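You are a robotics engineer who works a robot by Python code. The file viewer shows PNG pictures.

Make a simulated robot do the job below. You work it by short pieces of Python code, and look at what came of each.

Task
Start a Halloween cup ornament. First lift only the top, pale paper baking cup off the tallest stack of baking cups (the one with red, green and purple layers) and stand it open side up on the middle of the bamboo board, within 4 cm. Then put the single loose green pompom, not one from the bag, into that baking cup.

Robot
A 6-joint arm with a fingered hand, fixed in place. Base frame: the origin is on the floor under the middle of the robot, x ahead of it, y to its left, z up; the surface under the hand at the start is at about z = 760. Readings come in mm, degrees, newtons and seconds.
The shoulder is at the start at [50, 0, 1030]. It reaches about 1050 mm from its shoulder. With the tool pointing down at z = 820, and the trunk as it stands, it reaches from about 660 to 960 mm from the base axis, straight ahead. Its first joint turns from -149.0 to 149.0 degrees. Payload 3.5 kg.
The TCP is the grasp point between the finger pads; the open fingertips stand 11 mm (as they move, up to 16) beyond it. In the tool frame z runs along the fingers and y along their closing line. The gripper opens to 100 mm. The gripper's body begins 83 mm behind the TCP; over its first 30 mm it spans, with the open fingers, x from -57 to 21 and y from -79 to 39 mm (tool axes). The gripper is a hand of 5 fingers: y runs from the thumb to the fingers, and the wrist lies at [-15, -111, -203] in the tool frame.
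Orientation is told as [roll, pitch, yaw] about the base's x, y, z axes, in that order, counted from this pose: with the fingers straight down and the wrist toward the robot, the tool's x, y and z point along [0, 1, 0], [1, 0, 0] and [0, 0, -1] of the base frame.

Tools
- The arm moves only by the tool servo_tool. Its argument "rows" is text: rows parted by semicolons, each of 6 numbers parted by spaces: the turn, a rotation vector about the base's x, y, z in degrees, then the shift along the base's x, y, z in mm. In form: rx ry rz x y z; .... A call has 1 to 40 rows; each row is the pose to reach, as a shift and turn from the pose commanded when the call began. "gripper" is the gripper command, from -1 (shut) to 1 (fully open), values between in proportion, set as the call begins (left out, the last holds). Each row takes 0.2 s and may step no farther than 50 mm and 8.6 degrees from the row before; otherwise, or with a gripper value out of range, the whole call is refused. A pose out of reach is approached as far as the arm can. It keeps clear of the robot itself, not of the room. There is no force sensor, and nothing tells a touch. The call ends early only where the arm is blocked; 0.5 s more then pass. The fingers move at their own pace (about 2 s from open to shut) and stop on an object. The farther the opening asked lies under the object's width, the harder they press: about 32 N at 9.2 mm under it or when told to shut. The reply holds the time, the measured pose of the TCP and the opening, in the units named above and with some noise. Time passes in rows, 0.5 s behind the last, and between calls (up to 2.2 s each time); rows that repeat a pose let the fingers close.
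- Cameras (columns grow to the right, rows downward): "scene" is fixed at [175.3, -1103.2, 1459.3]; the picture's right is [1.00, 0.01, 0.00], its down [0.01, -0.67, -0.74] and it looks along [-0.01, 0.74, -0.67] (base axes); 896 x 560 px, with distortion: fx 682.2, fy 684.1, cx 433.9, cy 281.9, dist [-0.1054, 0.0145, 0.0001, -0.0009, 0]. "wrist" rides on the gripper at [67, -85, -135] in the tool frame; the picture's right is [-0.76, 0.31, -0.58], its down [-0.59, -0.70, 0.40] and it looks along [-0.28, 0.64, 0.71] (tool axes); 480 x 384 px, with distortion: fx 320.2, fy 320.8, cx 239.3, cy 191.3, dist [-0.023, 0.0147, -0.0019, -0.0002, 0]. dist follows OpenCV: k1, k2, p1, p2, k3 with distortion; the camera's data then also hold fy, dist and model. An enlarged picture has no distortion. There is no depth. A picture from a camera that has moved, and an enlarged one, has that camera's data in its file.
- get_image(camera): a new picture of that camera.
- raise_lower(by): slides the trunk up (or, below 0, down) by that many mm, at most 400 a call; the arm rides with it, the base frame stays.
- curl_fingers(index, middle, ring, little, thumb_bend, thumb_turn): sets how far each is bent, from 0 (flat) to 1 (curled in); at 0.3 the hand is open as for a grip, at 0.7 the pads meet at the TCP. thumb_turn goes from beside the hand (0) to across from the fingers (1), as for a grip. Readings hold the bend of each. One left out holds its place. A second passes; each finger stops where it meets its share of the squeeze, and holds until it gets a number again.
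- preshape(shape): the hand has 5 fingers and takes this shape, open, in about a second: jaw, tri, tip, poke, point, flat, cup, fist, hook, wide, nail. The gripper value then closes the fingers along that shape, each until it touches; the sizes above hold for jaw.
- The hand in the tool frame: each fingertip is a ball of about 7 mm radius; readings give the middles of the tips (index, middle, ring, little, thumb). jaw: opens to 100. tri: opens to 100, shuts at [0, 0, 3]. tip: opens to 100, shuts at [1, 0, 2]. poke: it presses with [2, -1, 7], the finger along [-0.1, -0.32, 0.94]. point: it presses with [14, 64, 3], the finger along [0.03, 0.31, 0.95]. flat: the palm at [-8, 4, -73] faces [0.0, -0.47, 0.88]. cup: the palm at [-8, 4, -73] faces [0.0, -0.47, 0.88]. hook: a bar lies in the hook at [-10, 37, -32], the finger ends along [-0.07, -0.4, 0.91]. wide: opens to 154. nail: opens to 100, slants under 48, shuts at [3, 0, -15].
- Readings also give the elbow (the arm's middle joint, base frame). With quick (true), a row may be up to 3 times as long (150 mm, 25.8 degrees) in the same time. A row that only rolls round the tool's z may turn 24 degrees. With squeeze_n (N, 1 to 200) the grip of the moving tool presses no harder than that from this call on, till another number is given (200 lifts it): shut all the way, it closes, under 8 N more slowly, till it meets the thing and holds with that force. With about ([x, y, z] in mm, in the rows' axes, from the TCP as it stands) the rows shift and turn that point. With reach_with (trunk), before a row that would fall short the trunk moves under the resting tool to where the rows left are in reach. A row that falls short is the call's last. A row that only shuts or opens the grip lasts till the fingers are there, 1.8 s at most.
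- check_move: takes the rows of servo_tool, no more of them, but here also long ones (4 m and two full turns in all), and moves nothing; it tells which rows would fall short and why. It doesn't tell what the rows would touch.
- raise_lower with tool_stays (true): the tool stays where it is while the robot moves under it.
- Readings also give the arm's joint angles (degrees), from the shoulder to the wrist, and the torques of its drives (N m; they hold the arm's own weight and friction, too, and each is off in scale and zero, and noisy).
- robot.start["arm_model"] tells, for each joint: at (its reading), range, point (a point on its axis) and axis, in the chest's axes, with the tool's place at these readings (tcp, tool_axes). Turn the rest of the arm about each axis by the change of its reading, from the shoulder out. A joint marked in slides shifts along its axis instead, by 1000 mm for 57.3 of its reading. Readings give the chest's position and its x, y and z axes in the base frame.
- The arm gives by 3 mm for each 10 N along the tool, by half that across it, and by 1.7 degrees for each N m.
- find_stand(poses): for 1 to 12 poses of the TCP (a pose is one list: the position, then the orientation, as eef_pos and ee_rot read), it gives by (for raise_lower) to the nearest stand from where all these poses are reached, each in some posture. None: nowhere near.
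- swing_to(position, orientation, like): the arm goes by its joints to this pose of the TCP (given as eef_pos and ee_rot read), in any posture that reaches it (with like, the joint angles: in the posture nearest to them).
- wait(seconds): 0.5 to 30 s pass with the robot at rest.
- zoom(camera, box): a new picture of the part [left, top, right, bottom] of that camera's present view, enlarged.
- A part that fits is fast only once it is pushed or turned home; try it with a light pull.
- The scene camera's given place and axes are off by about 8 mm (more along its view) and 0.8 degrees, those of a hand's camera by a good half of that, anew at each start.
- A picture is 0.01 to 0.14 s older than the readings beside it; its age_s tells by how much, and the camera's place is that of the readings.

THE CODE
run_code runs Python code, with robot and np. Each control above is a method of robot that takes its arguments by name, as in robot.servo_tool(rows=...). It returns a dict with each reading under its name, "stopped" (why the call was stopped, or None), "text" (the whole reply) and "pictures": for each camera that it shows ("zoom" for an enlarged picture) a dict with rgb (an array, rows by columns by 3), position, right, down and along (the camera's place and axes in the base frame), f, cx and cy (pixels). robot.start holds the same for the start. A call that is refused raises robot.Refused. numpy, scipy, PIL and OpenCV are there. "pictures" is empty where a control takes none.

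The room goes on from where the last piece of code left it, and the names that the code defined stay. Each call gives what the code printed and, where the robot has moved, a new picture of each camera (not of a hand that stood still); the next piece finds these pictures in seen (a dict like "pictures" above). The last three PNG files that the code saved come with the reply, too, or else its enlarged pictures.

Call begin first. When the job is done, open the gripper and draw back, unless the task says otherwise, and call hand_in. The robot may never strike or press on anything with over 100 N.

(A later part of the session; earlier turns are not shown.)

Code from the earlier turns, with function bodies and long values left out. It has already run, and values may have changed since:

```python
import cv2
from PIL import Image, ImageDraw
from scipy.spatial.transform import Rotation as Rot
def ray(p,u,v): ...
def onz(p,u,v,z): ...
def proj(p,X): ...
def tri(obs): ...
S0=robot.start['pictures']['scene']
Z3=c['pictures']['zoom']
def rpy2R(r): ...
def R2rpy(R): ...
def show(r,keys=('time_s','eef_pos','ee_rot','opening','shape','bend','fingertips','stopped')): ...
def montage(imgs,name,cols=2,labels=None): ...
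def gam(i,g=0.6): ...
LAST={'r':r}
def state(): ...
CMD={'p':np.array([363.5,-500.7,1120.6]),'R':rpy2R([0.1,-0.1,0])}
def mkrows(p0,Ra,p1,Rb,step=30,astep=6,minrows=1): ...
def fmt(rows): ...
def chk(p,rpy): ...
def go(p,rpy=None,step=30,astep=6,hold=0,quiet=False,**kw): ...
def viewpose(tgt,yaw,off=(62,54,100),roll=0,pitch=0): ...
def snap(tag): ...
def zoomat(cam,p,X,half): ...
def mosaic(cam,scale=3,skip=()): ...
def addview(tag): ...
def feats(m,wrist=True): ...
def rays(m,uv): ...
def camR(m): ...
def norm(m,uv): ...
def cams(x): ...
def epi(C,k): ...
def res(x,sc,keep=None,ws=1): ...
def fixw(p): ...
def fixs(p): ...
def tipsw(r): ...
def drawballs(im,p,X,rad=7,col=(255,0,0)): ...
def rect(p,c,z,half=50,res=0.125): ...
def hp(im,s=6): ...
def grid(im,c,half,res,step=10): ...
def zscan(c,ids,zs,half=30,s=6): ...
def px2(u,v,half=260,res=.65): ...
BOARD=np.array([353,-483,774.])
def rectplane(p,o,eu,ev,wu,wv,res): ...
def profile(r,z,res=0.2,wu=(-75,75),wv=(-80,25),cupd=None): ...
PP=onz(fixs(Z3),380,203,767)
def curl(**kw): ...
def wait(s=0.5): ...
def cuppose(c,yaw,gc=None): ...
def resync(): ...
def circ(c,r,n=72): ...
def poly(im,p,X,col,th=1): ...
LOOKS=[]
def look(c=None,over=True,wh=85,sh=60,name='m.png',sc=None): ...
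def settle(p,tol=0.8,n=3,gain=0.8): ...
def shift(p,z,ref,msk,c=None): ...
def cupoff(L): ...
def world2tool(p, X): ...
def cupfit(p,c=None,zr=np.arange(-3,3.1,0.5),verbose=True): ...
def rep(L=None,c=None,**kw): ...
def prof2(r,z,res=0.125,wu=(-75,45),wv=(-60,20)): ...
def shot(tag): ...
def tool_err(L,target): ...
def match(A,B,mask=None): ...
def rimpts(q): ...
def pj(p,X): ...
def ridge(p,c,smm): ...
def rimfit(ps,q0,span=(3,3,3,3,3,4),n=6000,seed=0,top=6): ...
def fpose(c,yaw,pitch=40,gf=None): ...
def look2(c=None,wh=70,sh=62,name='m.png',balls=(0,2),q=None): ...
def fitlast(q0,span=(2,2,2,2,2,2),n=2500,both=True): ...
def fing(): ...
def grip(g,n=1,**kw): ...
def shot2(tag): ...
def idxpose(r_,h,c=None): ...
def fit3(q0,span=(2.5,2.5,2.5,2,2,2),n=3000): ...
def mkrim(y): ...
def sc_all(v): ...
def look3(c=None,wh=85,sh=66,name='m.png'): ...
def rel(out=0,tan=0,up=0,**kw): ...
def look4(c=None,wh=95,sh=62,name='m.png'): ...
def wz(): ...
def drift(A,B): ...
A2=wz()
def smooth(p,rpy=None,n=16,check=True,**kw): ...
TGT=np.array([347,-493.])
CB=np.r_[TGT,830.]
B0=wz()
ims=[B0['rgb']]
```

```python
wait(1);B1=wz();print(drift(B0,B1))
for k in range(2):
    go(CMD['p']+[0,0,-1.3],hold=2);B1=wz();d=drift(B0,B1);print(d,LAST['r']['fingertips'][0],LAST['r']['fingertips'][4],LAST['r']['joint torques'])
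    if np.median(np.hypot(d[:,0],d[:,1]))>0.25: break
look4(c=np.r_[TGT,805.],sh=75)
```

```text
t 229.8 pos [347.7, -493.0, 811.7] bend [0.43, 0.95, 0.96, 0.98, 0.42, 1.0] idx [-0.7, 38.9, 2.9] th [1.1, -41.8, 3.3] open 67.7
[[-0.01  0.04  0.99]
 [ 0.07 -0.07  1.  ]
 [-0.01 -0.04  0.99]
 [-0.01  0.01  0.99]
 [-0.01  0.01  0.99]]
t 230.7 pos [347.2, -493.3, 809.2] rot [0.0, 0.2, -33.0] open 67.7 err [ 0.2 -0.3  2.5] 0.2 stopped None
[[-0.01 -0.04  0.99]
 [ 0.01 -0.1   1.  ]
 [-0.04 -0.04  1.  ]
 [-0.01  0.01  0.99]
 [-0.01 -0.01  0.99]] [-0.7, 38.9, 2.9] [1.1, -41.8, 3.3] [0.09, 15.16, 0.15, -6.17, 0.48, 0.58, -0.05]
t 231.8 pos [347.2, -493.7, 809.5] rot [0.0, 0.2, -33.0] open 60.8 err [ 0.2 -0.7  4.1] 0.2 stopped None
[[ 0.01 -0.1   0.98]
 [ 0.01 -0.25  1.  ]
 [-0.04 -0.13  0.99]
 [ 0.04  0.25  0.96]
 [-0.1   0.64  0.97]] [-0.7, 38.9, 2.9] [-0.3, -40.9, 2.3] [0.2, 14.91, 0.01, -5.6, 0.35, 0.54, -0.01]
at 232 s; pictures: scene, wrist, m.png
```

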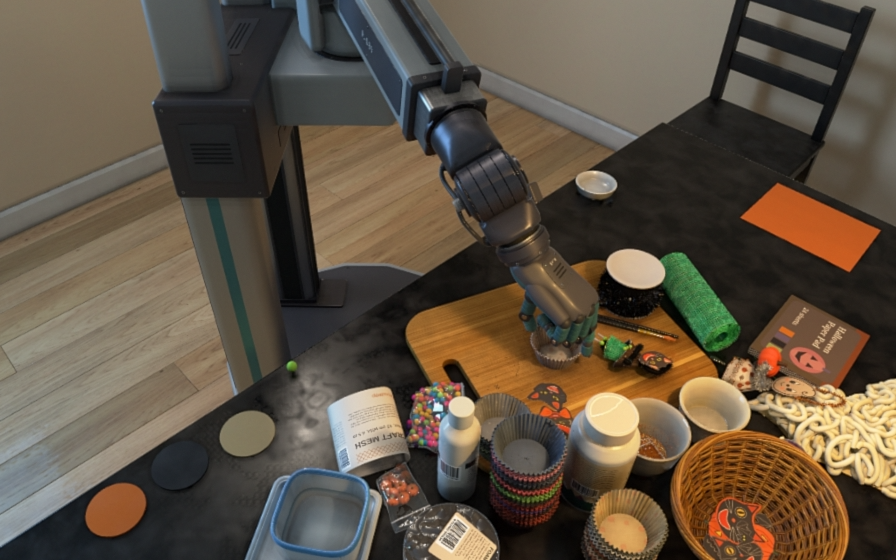

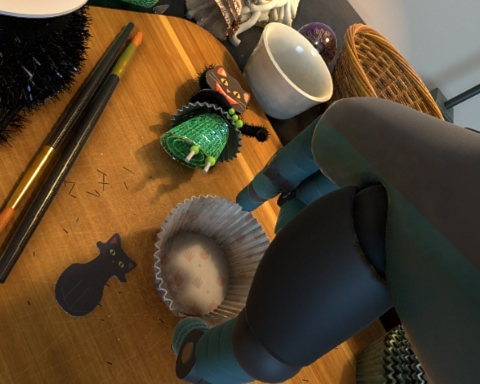

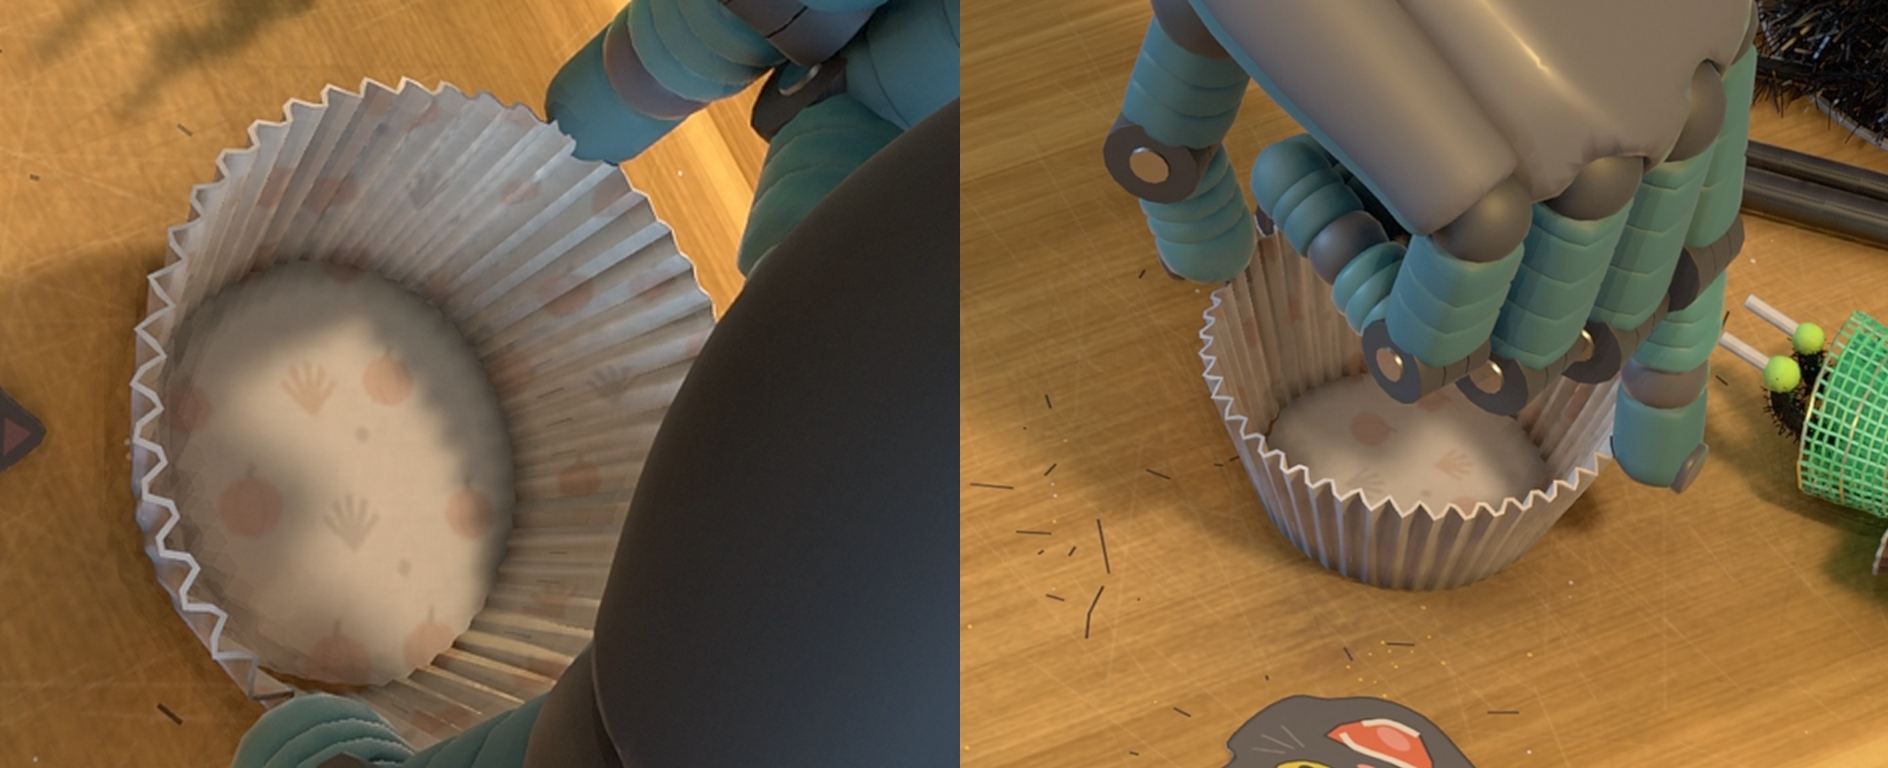

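```python
go(CMD['p']+[0,0,1.5],gripper=0.68,hold=3);wait()
smooth(CMD['p']+[0,0,70],n=8)
look4(c=np.r_[TGT,800.],sh=70,wh=80)
```

```text
t 233.1 pos [346.6, -493.2, 809.5] rot [0.0, 0.2, -33.0] open 86.9 err [-0.4 -0.2  2.6] 0.2 stopped None
t 233.6 pos [346.6, -493.2, 809.4] bend [0.38, 0.91, 0.94, 0.96, 0.36, 0.99] idx [0.6, 47.9, 1.4] th [-0.2, -50.7, 3.5] open 90.7
t 235.8 pos [346.6, -493.1, 878.9] rot [0.0, 0.2, -33.0] open 90.7 err [-0.4 -0.1  2. ] None
at 236 s; pictures: scene, wrist, m.png
```

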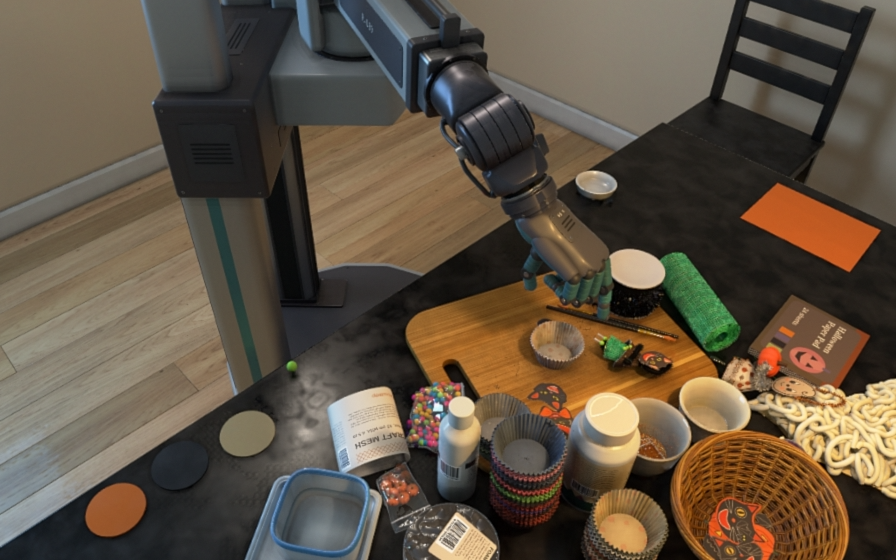

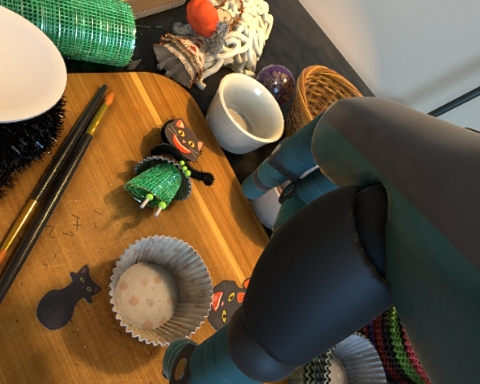

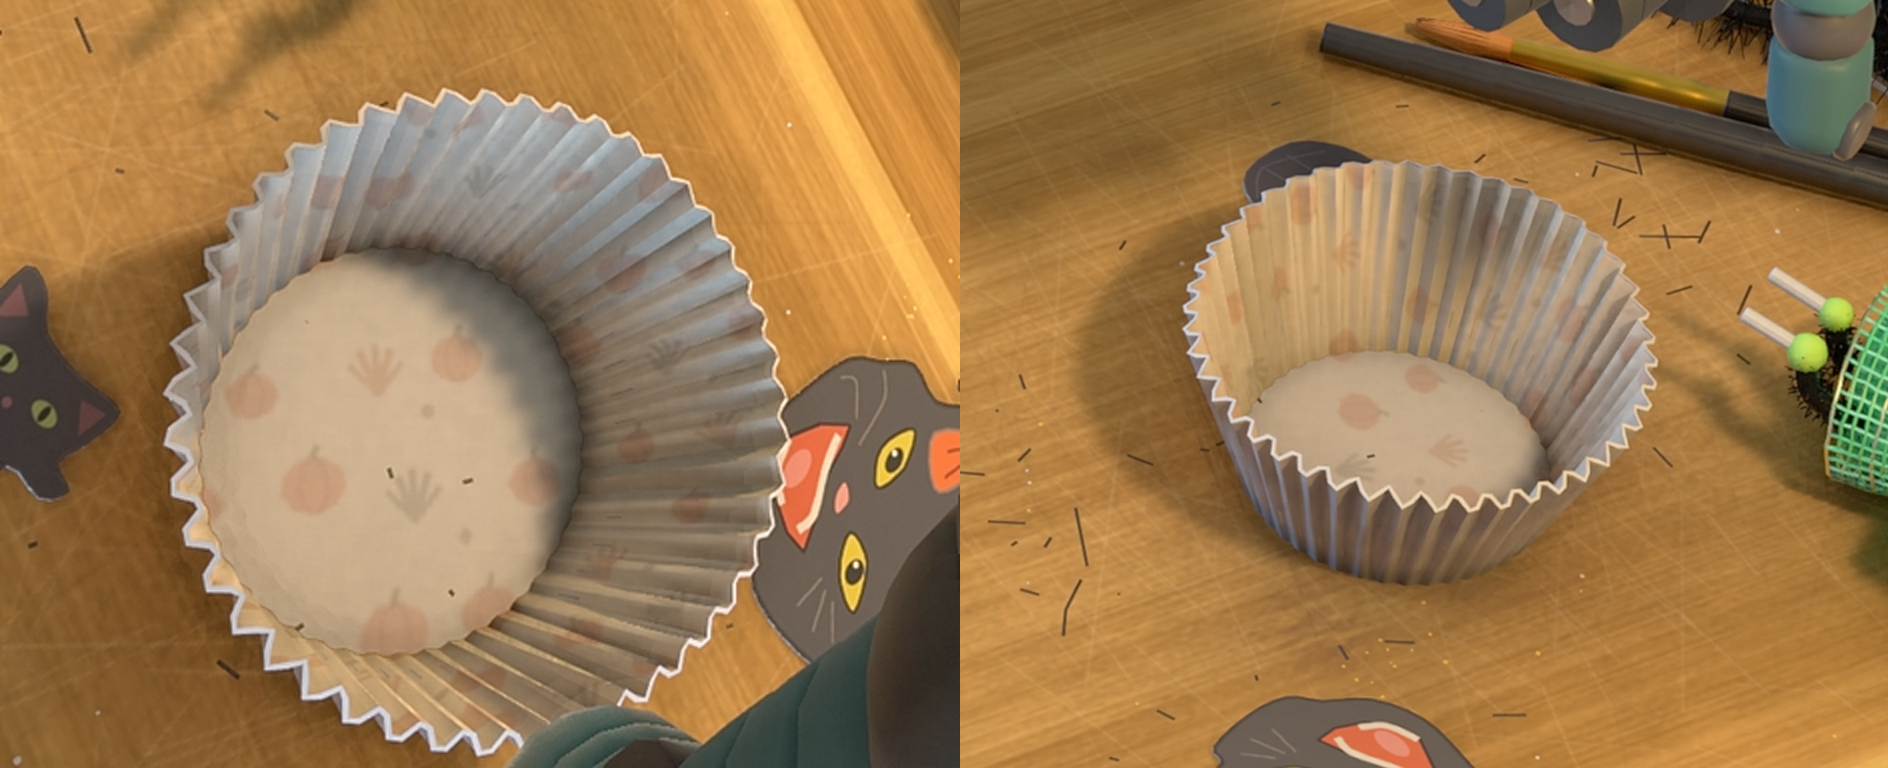

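```python
L=LOOKS[-1]
QB,s=rimfit([fixw(L[1]),fixs(L[2])],[346,-492,804.5,0,0,45],(3,3,2,1,1,4),5000);print(QB,s,'from middle',np.linalg.norm(QB[:2]-BOARD[:2]))
zp=fixs(Z3);print(zp['f'],58*((PP-zp['position'])@zp['along'])/zp['f'])
print('edge',onz(zp,0,403,760),onz(zp,640,0,760))
smooth([347,-493,960],n=8)
for yaw in (0,15,30,45):
    rows=mkrows(CMD['p'],CMD['R'],[PP[0],PP[1],900],rpy2R([0,0,yaw]),45,8);last=rows[-1]
    rows+=[last+np.array([0,0,0,0,0,-d]) for d in (40,80,110,132)]
    print(yaw,robot.check_move(rows=fmt(rows))['text'].split('\n')[0])
```

```text
[ 345.26 -493.51  804.33   -0.49    0.22   47.18] 0.206 from middle 13.056630320510562
3777.0 13.892908286138509
edge [ -85.19 -567.14  760.  ] [  47.44 -436.81  760.  ]
t 240.0 pos [347.7, -493.1, 961.6] rot [0.0, 0.2, -33.0] open 90.7 err [ 0.7 -0.1  1.6] None
0 would fall short: row 1, 2, 3 (row 1: joint 3 at its end (1 is at the shoulder); short by 12.0 mm and 1.0 degrees; another posture of the arm reaches the last pose; with reach_with the robot looks for a place from which the rows are in reach)
15 every row is in reach
30 every row is in reach
45 would fall short: row 10 (row 10: joint 5 at its end (1 is at the shoulder); short by 22.0 mm and 5.0 degrees; another posture of the arm reaches the last pose; with reach_with the robot looks for a place from which the rows are in reach)
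at 240 s; pictures: scene, wrist
```

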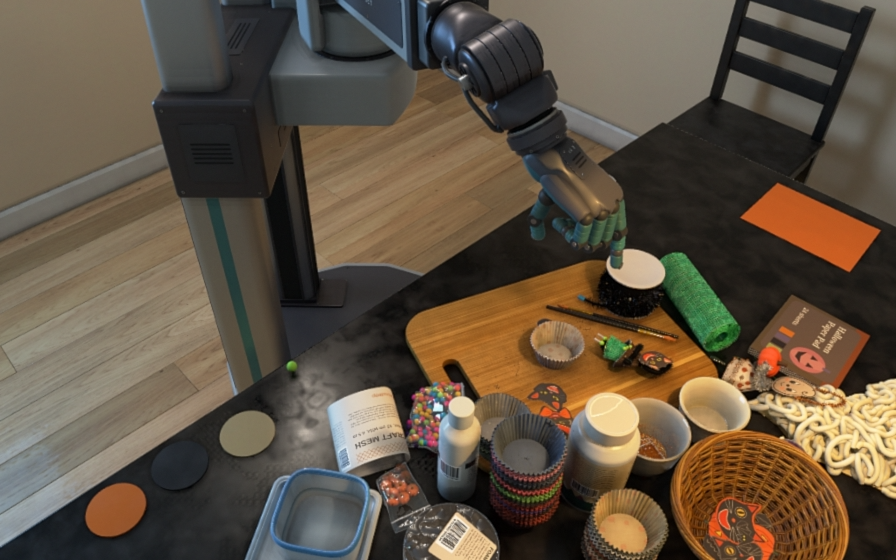

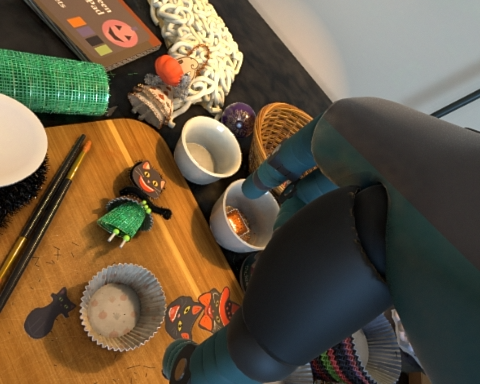

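```python
smooth([300,-510,965],[0,0,10],n=10,gripper=-0.3,squeeze_n=200)
smooth([PP[0],PP[1],940],[0,0,25],n=16)
print(LAST['r']['joint angles'])
smooth([PP[0],PP[1],850],n=8);wait()
def green(p,X,win=14):
    u,v=proj(p,X)[0];d=(X-p['position'])@p['along'];R=win*p['f']/d
    im=p['rgb'].astype(int);yy,xx=np.mgrid[:im.shape[0],:im.shape[1]]
    m=((im[...,1]>im[...,0]*1.08)&(im[...,1]>im[...,2]*1.45)&(im[...,1]>38)&(np.hypot(xx-u,yy-v)<R)).astype(np.uint8)
    m=cv2.morphologyEx(m,cv2.MORPH_OPEN,np.ones((3,3),np.uint8))
    n,lb,st,ce=cv2.connectedComponentsWithStats(m);k=1+np.argmax(st[1:,4])
    return ce[k],2*np.sqrt(st[k,4]/np.pi)*d/p['f'],(lb==k)
OBS=[]
def lookp(X,wh=45,sh=55,name='m.png',meas=True):
    w=robot.get_image(camera='wrist')['pictures']['wrist']
    zw=fixw(zoomat('wrist',fixw(w),X,wh));zs=fixs(zoomat('scene',fixs(S0),X+[0,0,12],sh))
    ims=[]
    for nm,p in (('w',zw),('s',zs)):
        im=gam(p['rgb'],.7).copy()
        if meas:
            try:
                c_,dia,m=green(p,X);cv2.drawContours(im,cv2.findContours(m.astype(np.uint8),cv2.RETR_EXTERNAL,cv2.CHAIN_APPROX_NONE)[0],-1,(255,0,255),1)
                Xz=onz(p,*c_,X[2]);print(nm,'px',c_,'dia',round(dia,1),'on z',Xz,'tool',world2tool(p,Xz) if nm=='w' else '');OBS.append((nm,p,c_))
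            except Exception as e: print(nm,'not found',e)
        ims.append(im)
    ims[0]=cv2.resize(ims[0],None,fx=1.466,fy=1.466,interpolation=cv2.INTER_CUBIC)
    h=min(i.shape[0] for i in ims);Image.fromarray(np.hstack([i[:h] for i in ims])).save(name)
lookp(PP)
print(tri([(p,*c_) for nm,p,c_ in OBS]))
```

```text
t 244.8 pos [300.0, -510.7, 965.2] rot [0.1, -0.1, 10.1] open 35.6 err [ 0.  -0.7  0.2] None
t 248.2 pos [-6.4, -511.3, 941.9] rot [-0.1, 0.0, 24.7] open 36.3 err [-0.43  0.34  1.9 ] None
[104.7, 91.6, 0.0, 6.3, 30.4, -113.8, -122.5]
t 250.2 pos [-6.7, -512.6, 850.6] rot [0.0, 0.0, 24.7] open 36.3 err [-0.73 -0.96  0.6 ] None
t 250.7 pos [-6.6, -512.6, 850.7] bend [0.56, 0.91, 0.94, 0.96, 0.56, 1.0] idx [0.3, 23.8, 3.8] th [0.5, -25.6, 3.7] open 36.3
w px [258.02 221.82] dia 14.3 on z [  -6.11 -515.53  767.  ] tool [-5.31 -0.54 85.04]
s px [466.61 334.4 ] dia 13.9 on z [  -6.15 -511.66  767.  ] tool 
(array([  -6.25, -514.66,  769.46]), [np.float64(1.0893578487533355), np.float64(1.0893578487533928)])
at 251 s; pictures: scene, wrist, m.png
```

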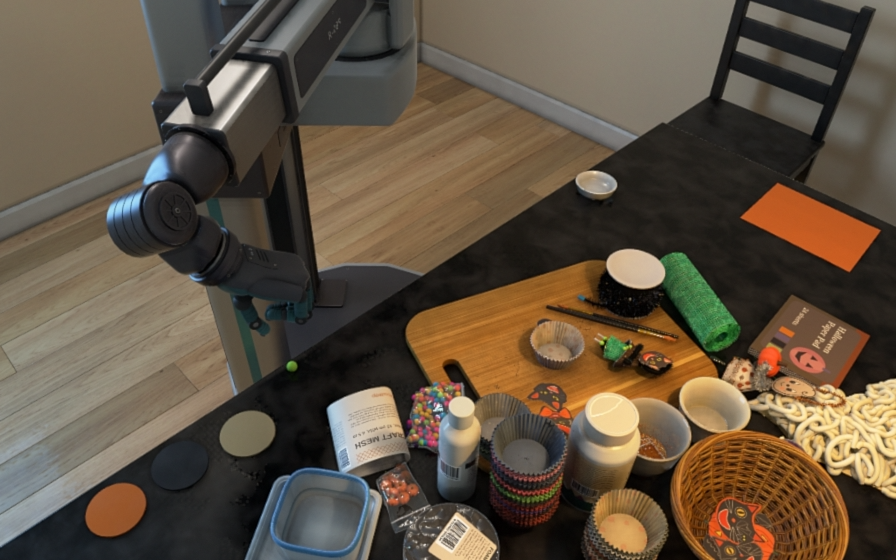

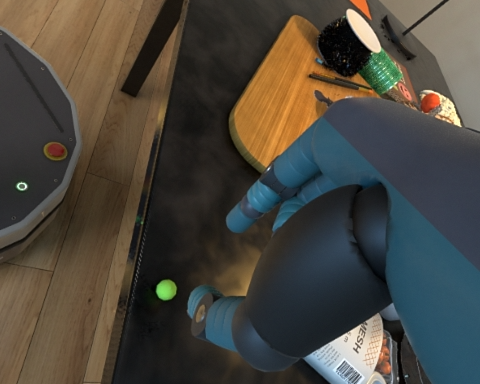

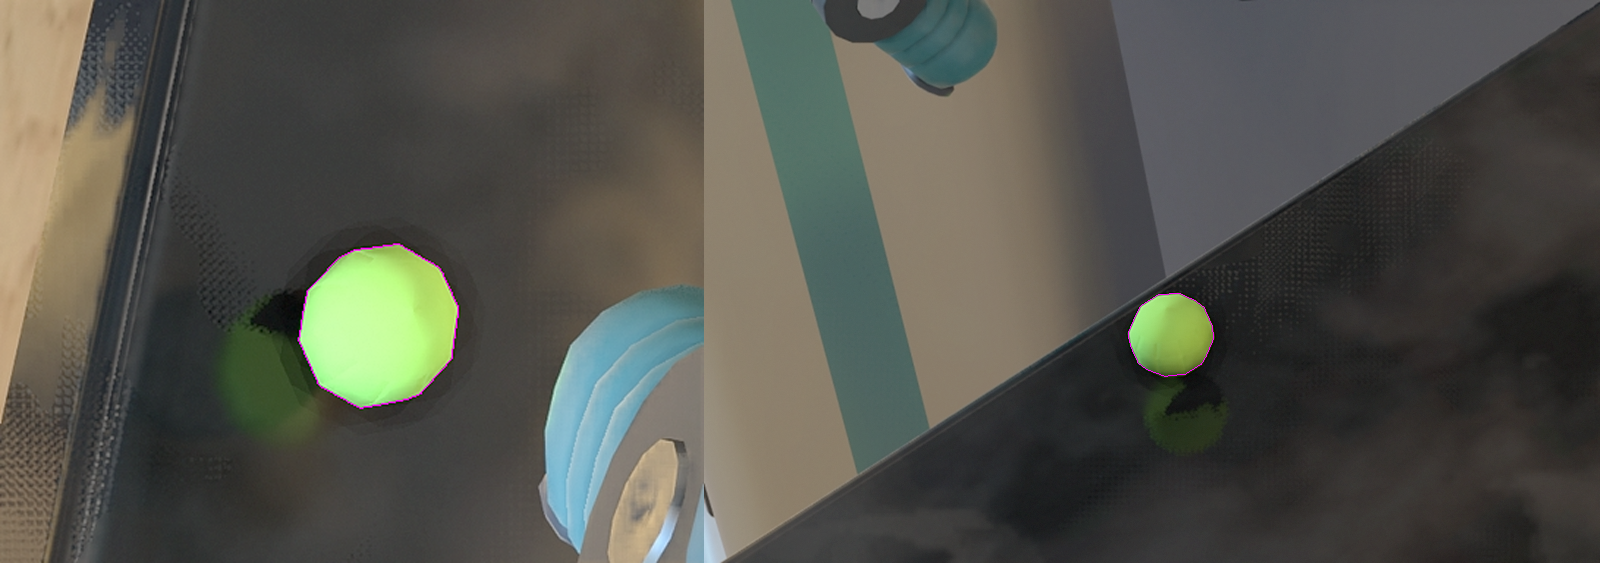

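```python
PP=np.array([-6.2,-514.8,769.])
smooth([PP[0]+.3,PP[1],797],n=8);wait()
lookp(PP,wh=55,sh=50)
print(tri([(p,*c_) for nm,p,c_ in OBS[-2:]]),tri([(p,*c_) for nm,p,c_ in OBS if nm=='w']))
zs=OBS[-1][1];im=gam(zs['rgb']).copy();drawballs(im,zs,tipsw(LAST['r'])[[0,4]],col=(255,255,0));drawballs(im,zs,PP,col=(255,0,0));Image.fromarray(im).save('m2.png')
```

```text
t 252.5 pos [-5.6, -515.2, 798.4] rot [0.0, 0.0, 24.7] open 36.3 err [ 0.3 -0.4  1.4] None
t 253.0 pos [-5.6, -515.1, 798.6] bend [0.56, 0.91, 0.94, 0.96, 0.56, 1.0] idx [0.3, 23.8, 3.8] th [0.5, -25.6, 3.7] open 36.3
w px [238.62 205.46] dia 14.1 on z [  -7.47 -515.83  769.  ] tool [-1.44 -0.69 29.98]
s px [468.17 331.03] dia 13.9 on z [  -5.6  -513.35  769.  ] tool 
(array([  -6.38, -514.96,  769.36]), [np.float64(1.4320456522488136), np.float64(1.4320456522487406)]) (array([  -5.79, -515.91,  766.24]), [np.float64(0.29040734696698334), np.float64(0.29040734696679177)])
at 253 s; pictures: scene, wrist, m.png, m2.png
```

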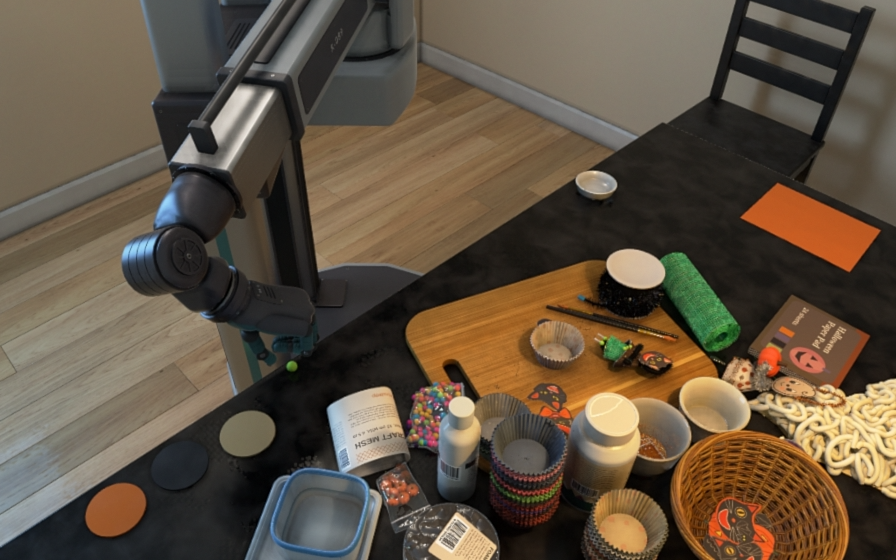

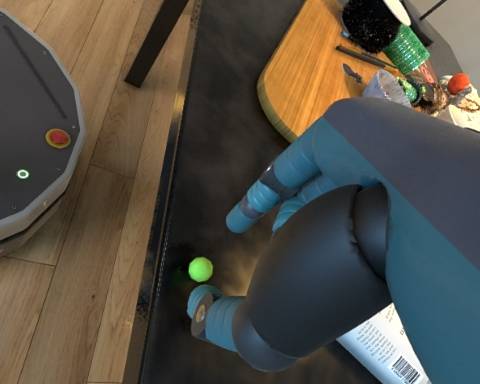

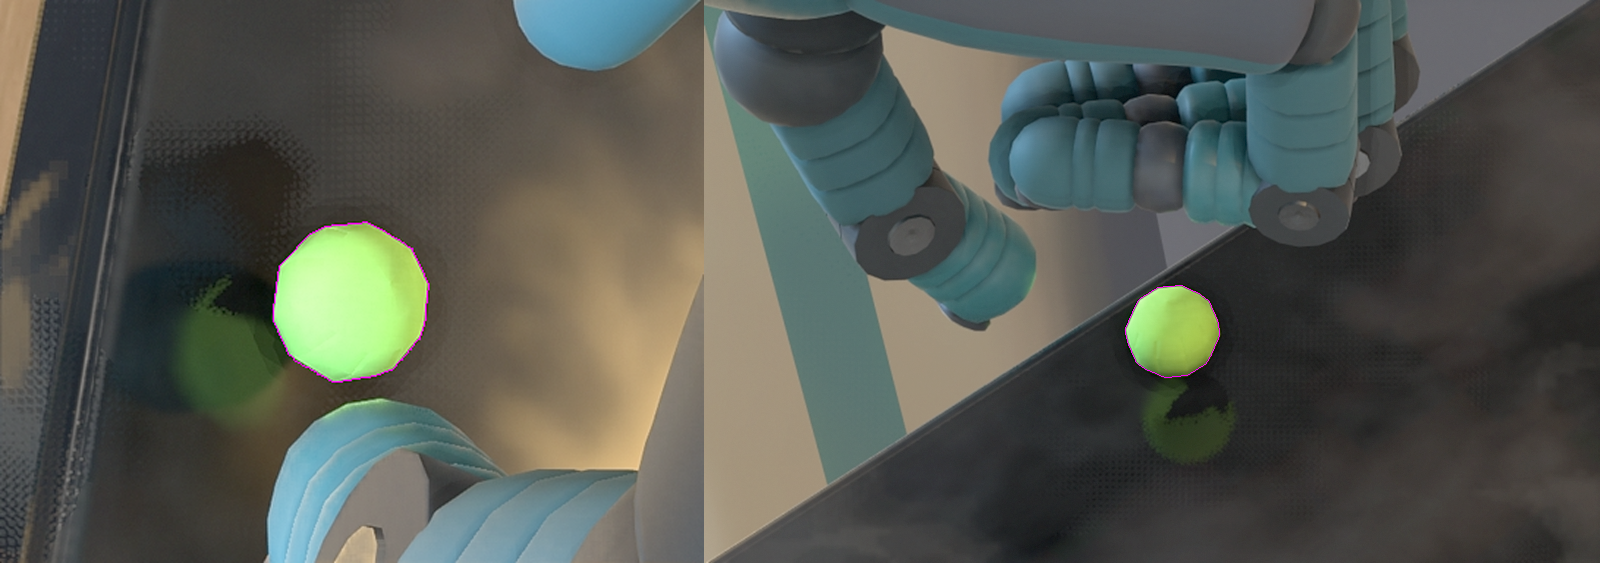

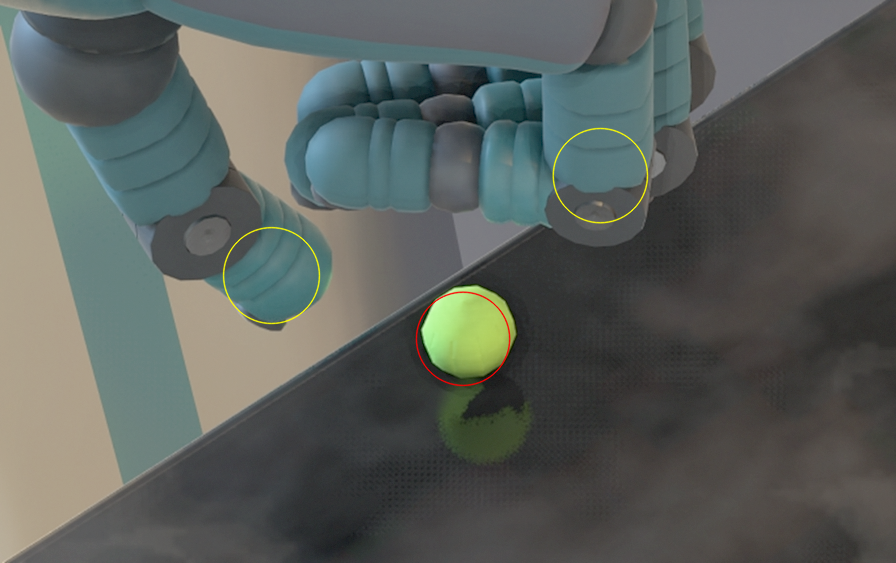

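```python
PP=np.array([-6.5,-515.5,768.3])
smooth(CMD['p']+[1.3,-1.6,-22.5],n=8);wait()
lookp(PP,wh=55,sh=50)
print(tri([(p,*c_) for nm,p,c_ in OBS if nm=='w']),tipsw(LAST['r'])[[0,4]],LAST['r']['joint angles'])
```

```text
t 254.8 pos [-4.6, -517.1, 775.8] rot [0.0, 0.0, 24.7] open 36.3 err [ 0.  -0.7  1.3] None
t 255.3 pos [-4.6, -517.0, 775.8] bend [0.56, 0.91, 0.94, 0.96, 0.56, 1.0] idx [0.3, 23.8, 3.8] th [0.5, -25.6, 3.7] open 36.3
w px [243.1  195.73] dia 13.8 on z [  -6.74 -515.77  768.3 ] tool [ 0.85 -0.69  7.32]
s px [476.1  343.28] dia 9.5 on z [  -5.28 -516.85  768.3 ] tool 
(array([  -6.64, -515.73,  767.98]), [np.float64(0.3272048233959043), np.float64(0.3067882456129122), np.float64(0.12525955885281884)]) [[  16.9  -506.78  772.  ]
 [ -28.07 -527.24  772.1 ]] [104.2, 75.9, 0.0, 7.7, 28.2, -99.9, -130.2]
at 255 s; pictures: scene, wrist, m.png
```

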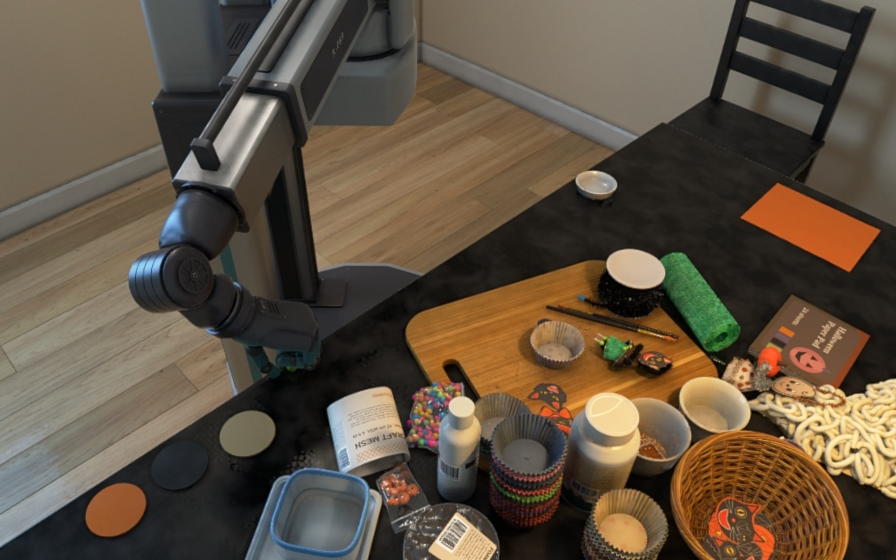

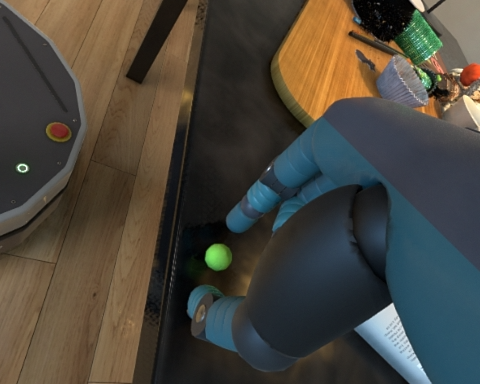

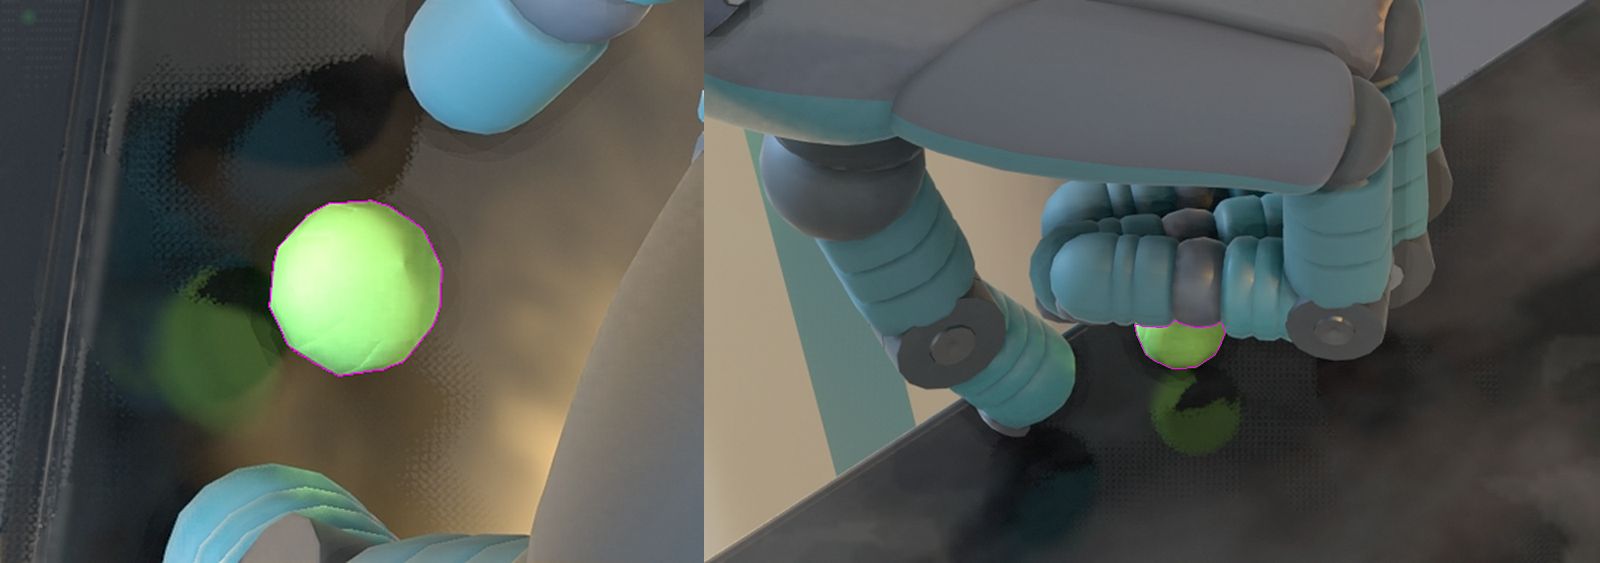

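```python
go(CMD['p']+[0,0,-2.8],step=1.5,hold=1)
grip(-0.58,3);wait()
lookp(PP,wh=45,sh=50)
print(tipsw(LAST['r'])[[0,4]])
```

```text
t 256.0 pos [-4.9, -518.3, 772.6] rot [0.0, 0.0, 24.7] open 36.3 err [-0.3 -1.9  0.9] 0.3 stopped None
t 257.9 open 21.4 bend [0.65, 0.96, 0.98, 1.0, 0.64, 1.0] idx [1.3, 14.5, 2.8] th [0.0, -12.2, 2.2] None
t 258.4 pos [-5.5, -516.7, 774.0] bend [0.63, 0.99, 1.0, 1.0, 0.64, 1.0] idx [0.2, 15.8, 3.1] th [-0.3, -13.5, 2.3] open 15.0
w px [234.05 188.84] dia 13.1 on z [  -6.85 -514.42  768.3 ] tool [ 1.7  -0.31  3.29]
s px [471.82 331.85] dia 9.1 on z [  -6.29 -514.62  768.3 ] tool 
[[   8.77 -509.92  770.9 ]
 [ -17.64 -522.61  771.7 ]]
at 258 s; pictures: scene, wrist, m.png
```

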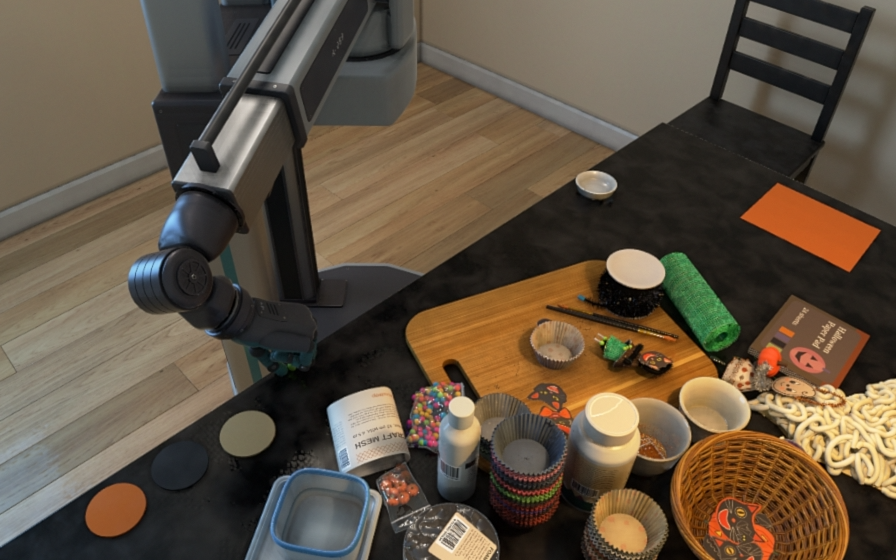

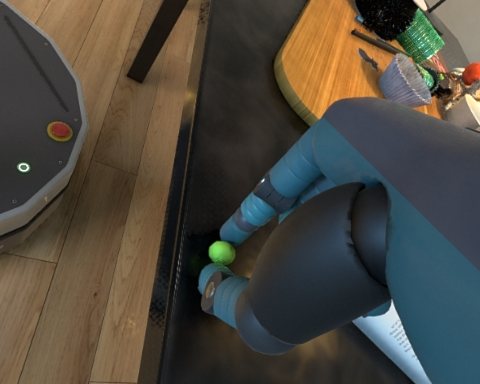

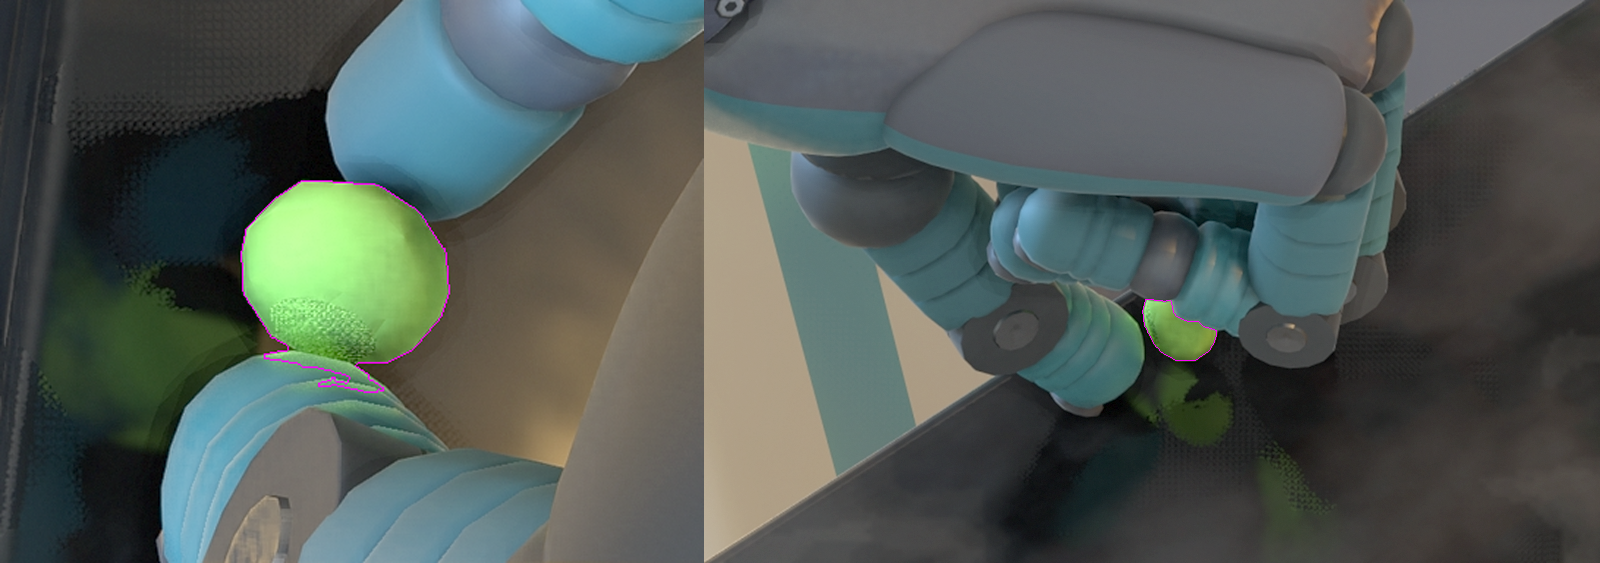

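```python
grip(-0.85,3,squeeze_n=3);wait()
go(CMD['p']+[0,0,12],step=3,hold=1);wait()
print(LAST['r']['opening'])
lookp(PP+[0,0,10],wh=45,sh=50)
```

```text
t 259.2 open 19.5 bend [0.65, 0.96, 0.98, 1.0, 0.65, 1.0] idx [0.9, 14.0, 2.5] th [0.4, -13.4, 2.2] None
t 259.7 pos [-5.5, -516.7, 774.0] bend [0.65, 0.96, 0.98, 1.0, 0.65, 1.0] idx [0.9, 14.0, 2.5] th [-0.2, -11.8, 1.7] open 19.5
t 260.8 pos [-4.8, -515.1, 783.9] rot [0.0, 0.1, 24.7] open 19.5 err [-0.2  1.3  0.2] 0.32 stopped None
t 261.3 pos [-5.3, -516.5, 785.2] bend [0.65, 0.96, 0.98, 1.0, 0.65, 1.0] idx [0.9, 14.0, 2.5] th [-0.2, -11.8, 1.7] open 19.5
19.5
w px [257.98 161.04] dia 13.2 on z [  -2.92 -513.78  778.3 ] tool [0.13 3.42 7.47]
s px [477.   321.75] dia 8.7 on z [  -5.86 -512.54  778.3 ] tool
at 261 s; pictures: scene, wrist, m.png
```

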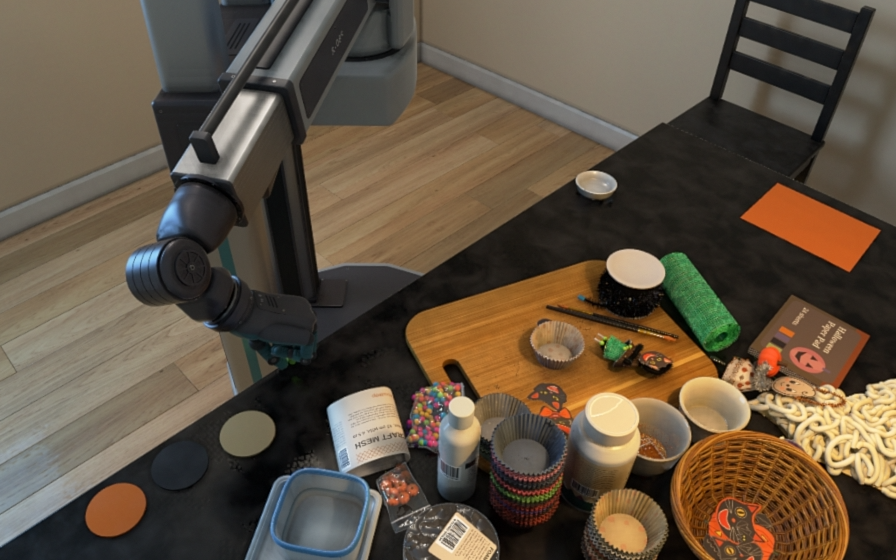

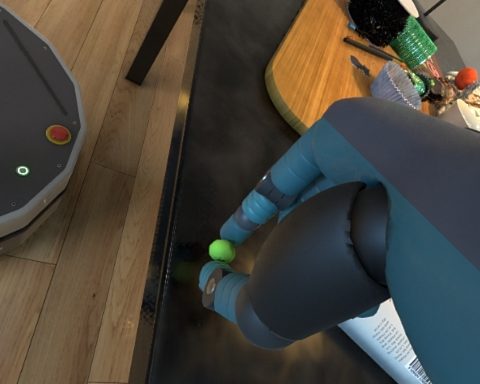

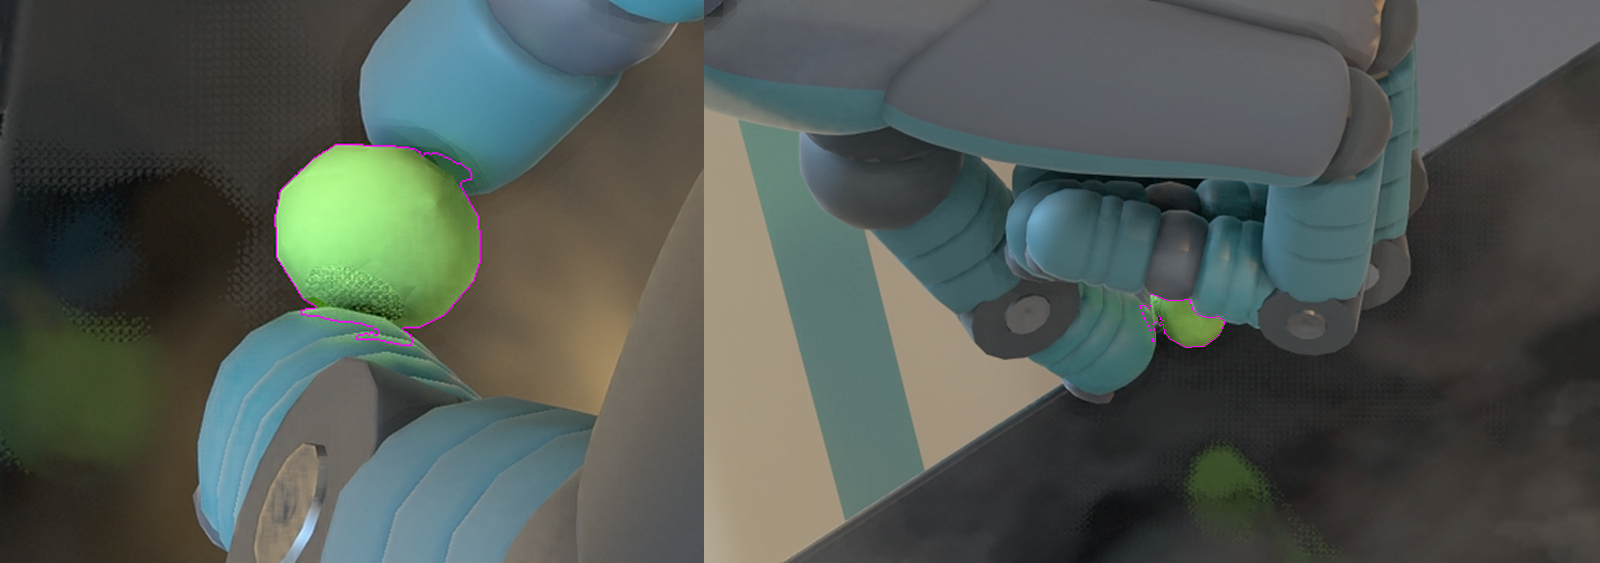

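```python
smooth(CMD['p']+[22,-8,65],n=8)
YC=-5;Rc=rpy2R([0,0,YC]);CC=np.array([345.3,-493.5,804.3])
PT=CC+Rc[:,1]*4.5-Rc[:,0]*0.5
smooth([200,-505,870],[0,0,20],n=12)
smooth([PT[0],PT[1],845],[0,0,YC],n=12);wait()
look4(c=CC+[0,0,10],sh=70,wh=90)
L=LOOKS[-1];q,s=rimfit([fixw(L[1])],QB,(2,2,2,1,1,1),2500);print(q,s,'rim in tool',world2tool(fixw(L[1]),q[:3]),LAST['r']['fingertips'][0],LAST['r']['fingertips'][4])
```

```text
t 263.2 pos [18.2, -523.6, 850.3] rot [0.0, 0.1, 24.8] open 19.5 err [0.8 0.8 1.6] None
t 265.9 pos [199.6, -506.0, 870.2] rot [0.0, -0.3, 20.1] open 19.5 err [-0.4 -1.   0.2] None
t 268.6 pos [350.2, -495.3, 845.9] rot [-0.2, -0.2, -5.1] open 19.5 err [ 0.46 -0.91  0.9 ] None
t 269.1 pos [350.1, -495.2, 845.9] bend [0.65, 0.96, 0.98, 1.0, 0.65, 1.0] idx [0.9, 14.0, 2.5] th [-0.2, -11.8, 1.7] open 19.5
[ 342.69 -492.48  804.16    0.6     0.61   47.11] 0.181 rim in tool [ 2.1  -5.55 41.74] [0.9, 14.0, 2.5] [-0.2, -11.8, 1.7]
at 269 s; pictures: scene, wrist, m.png
```

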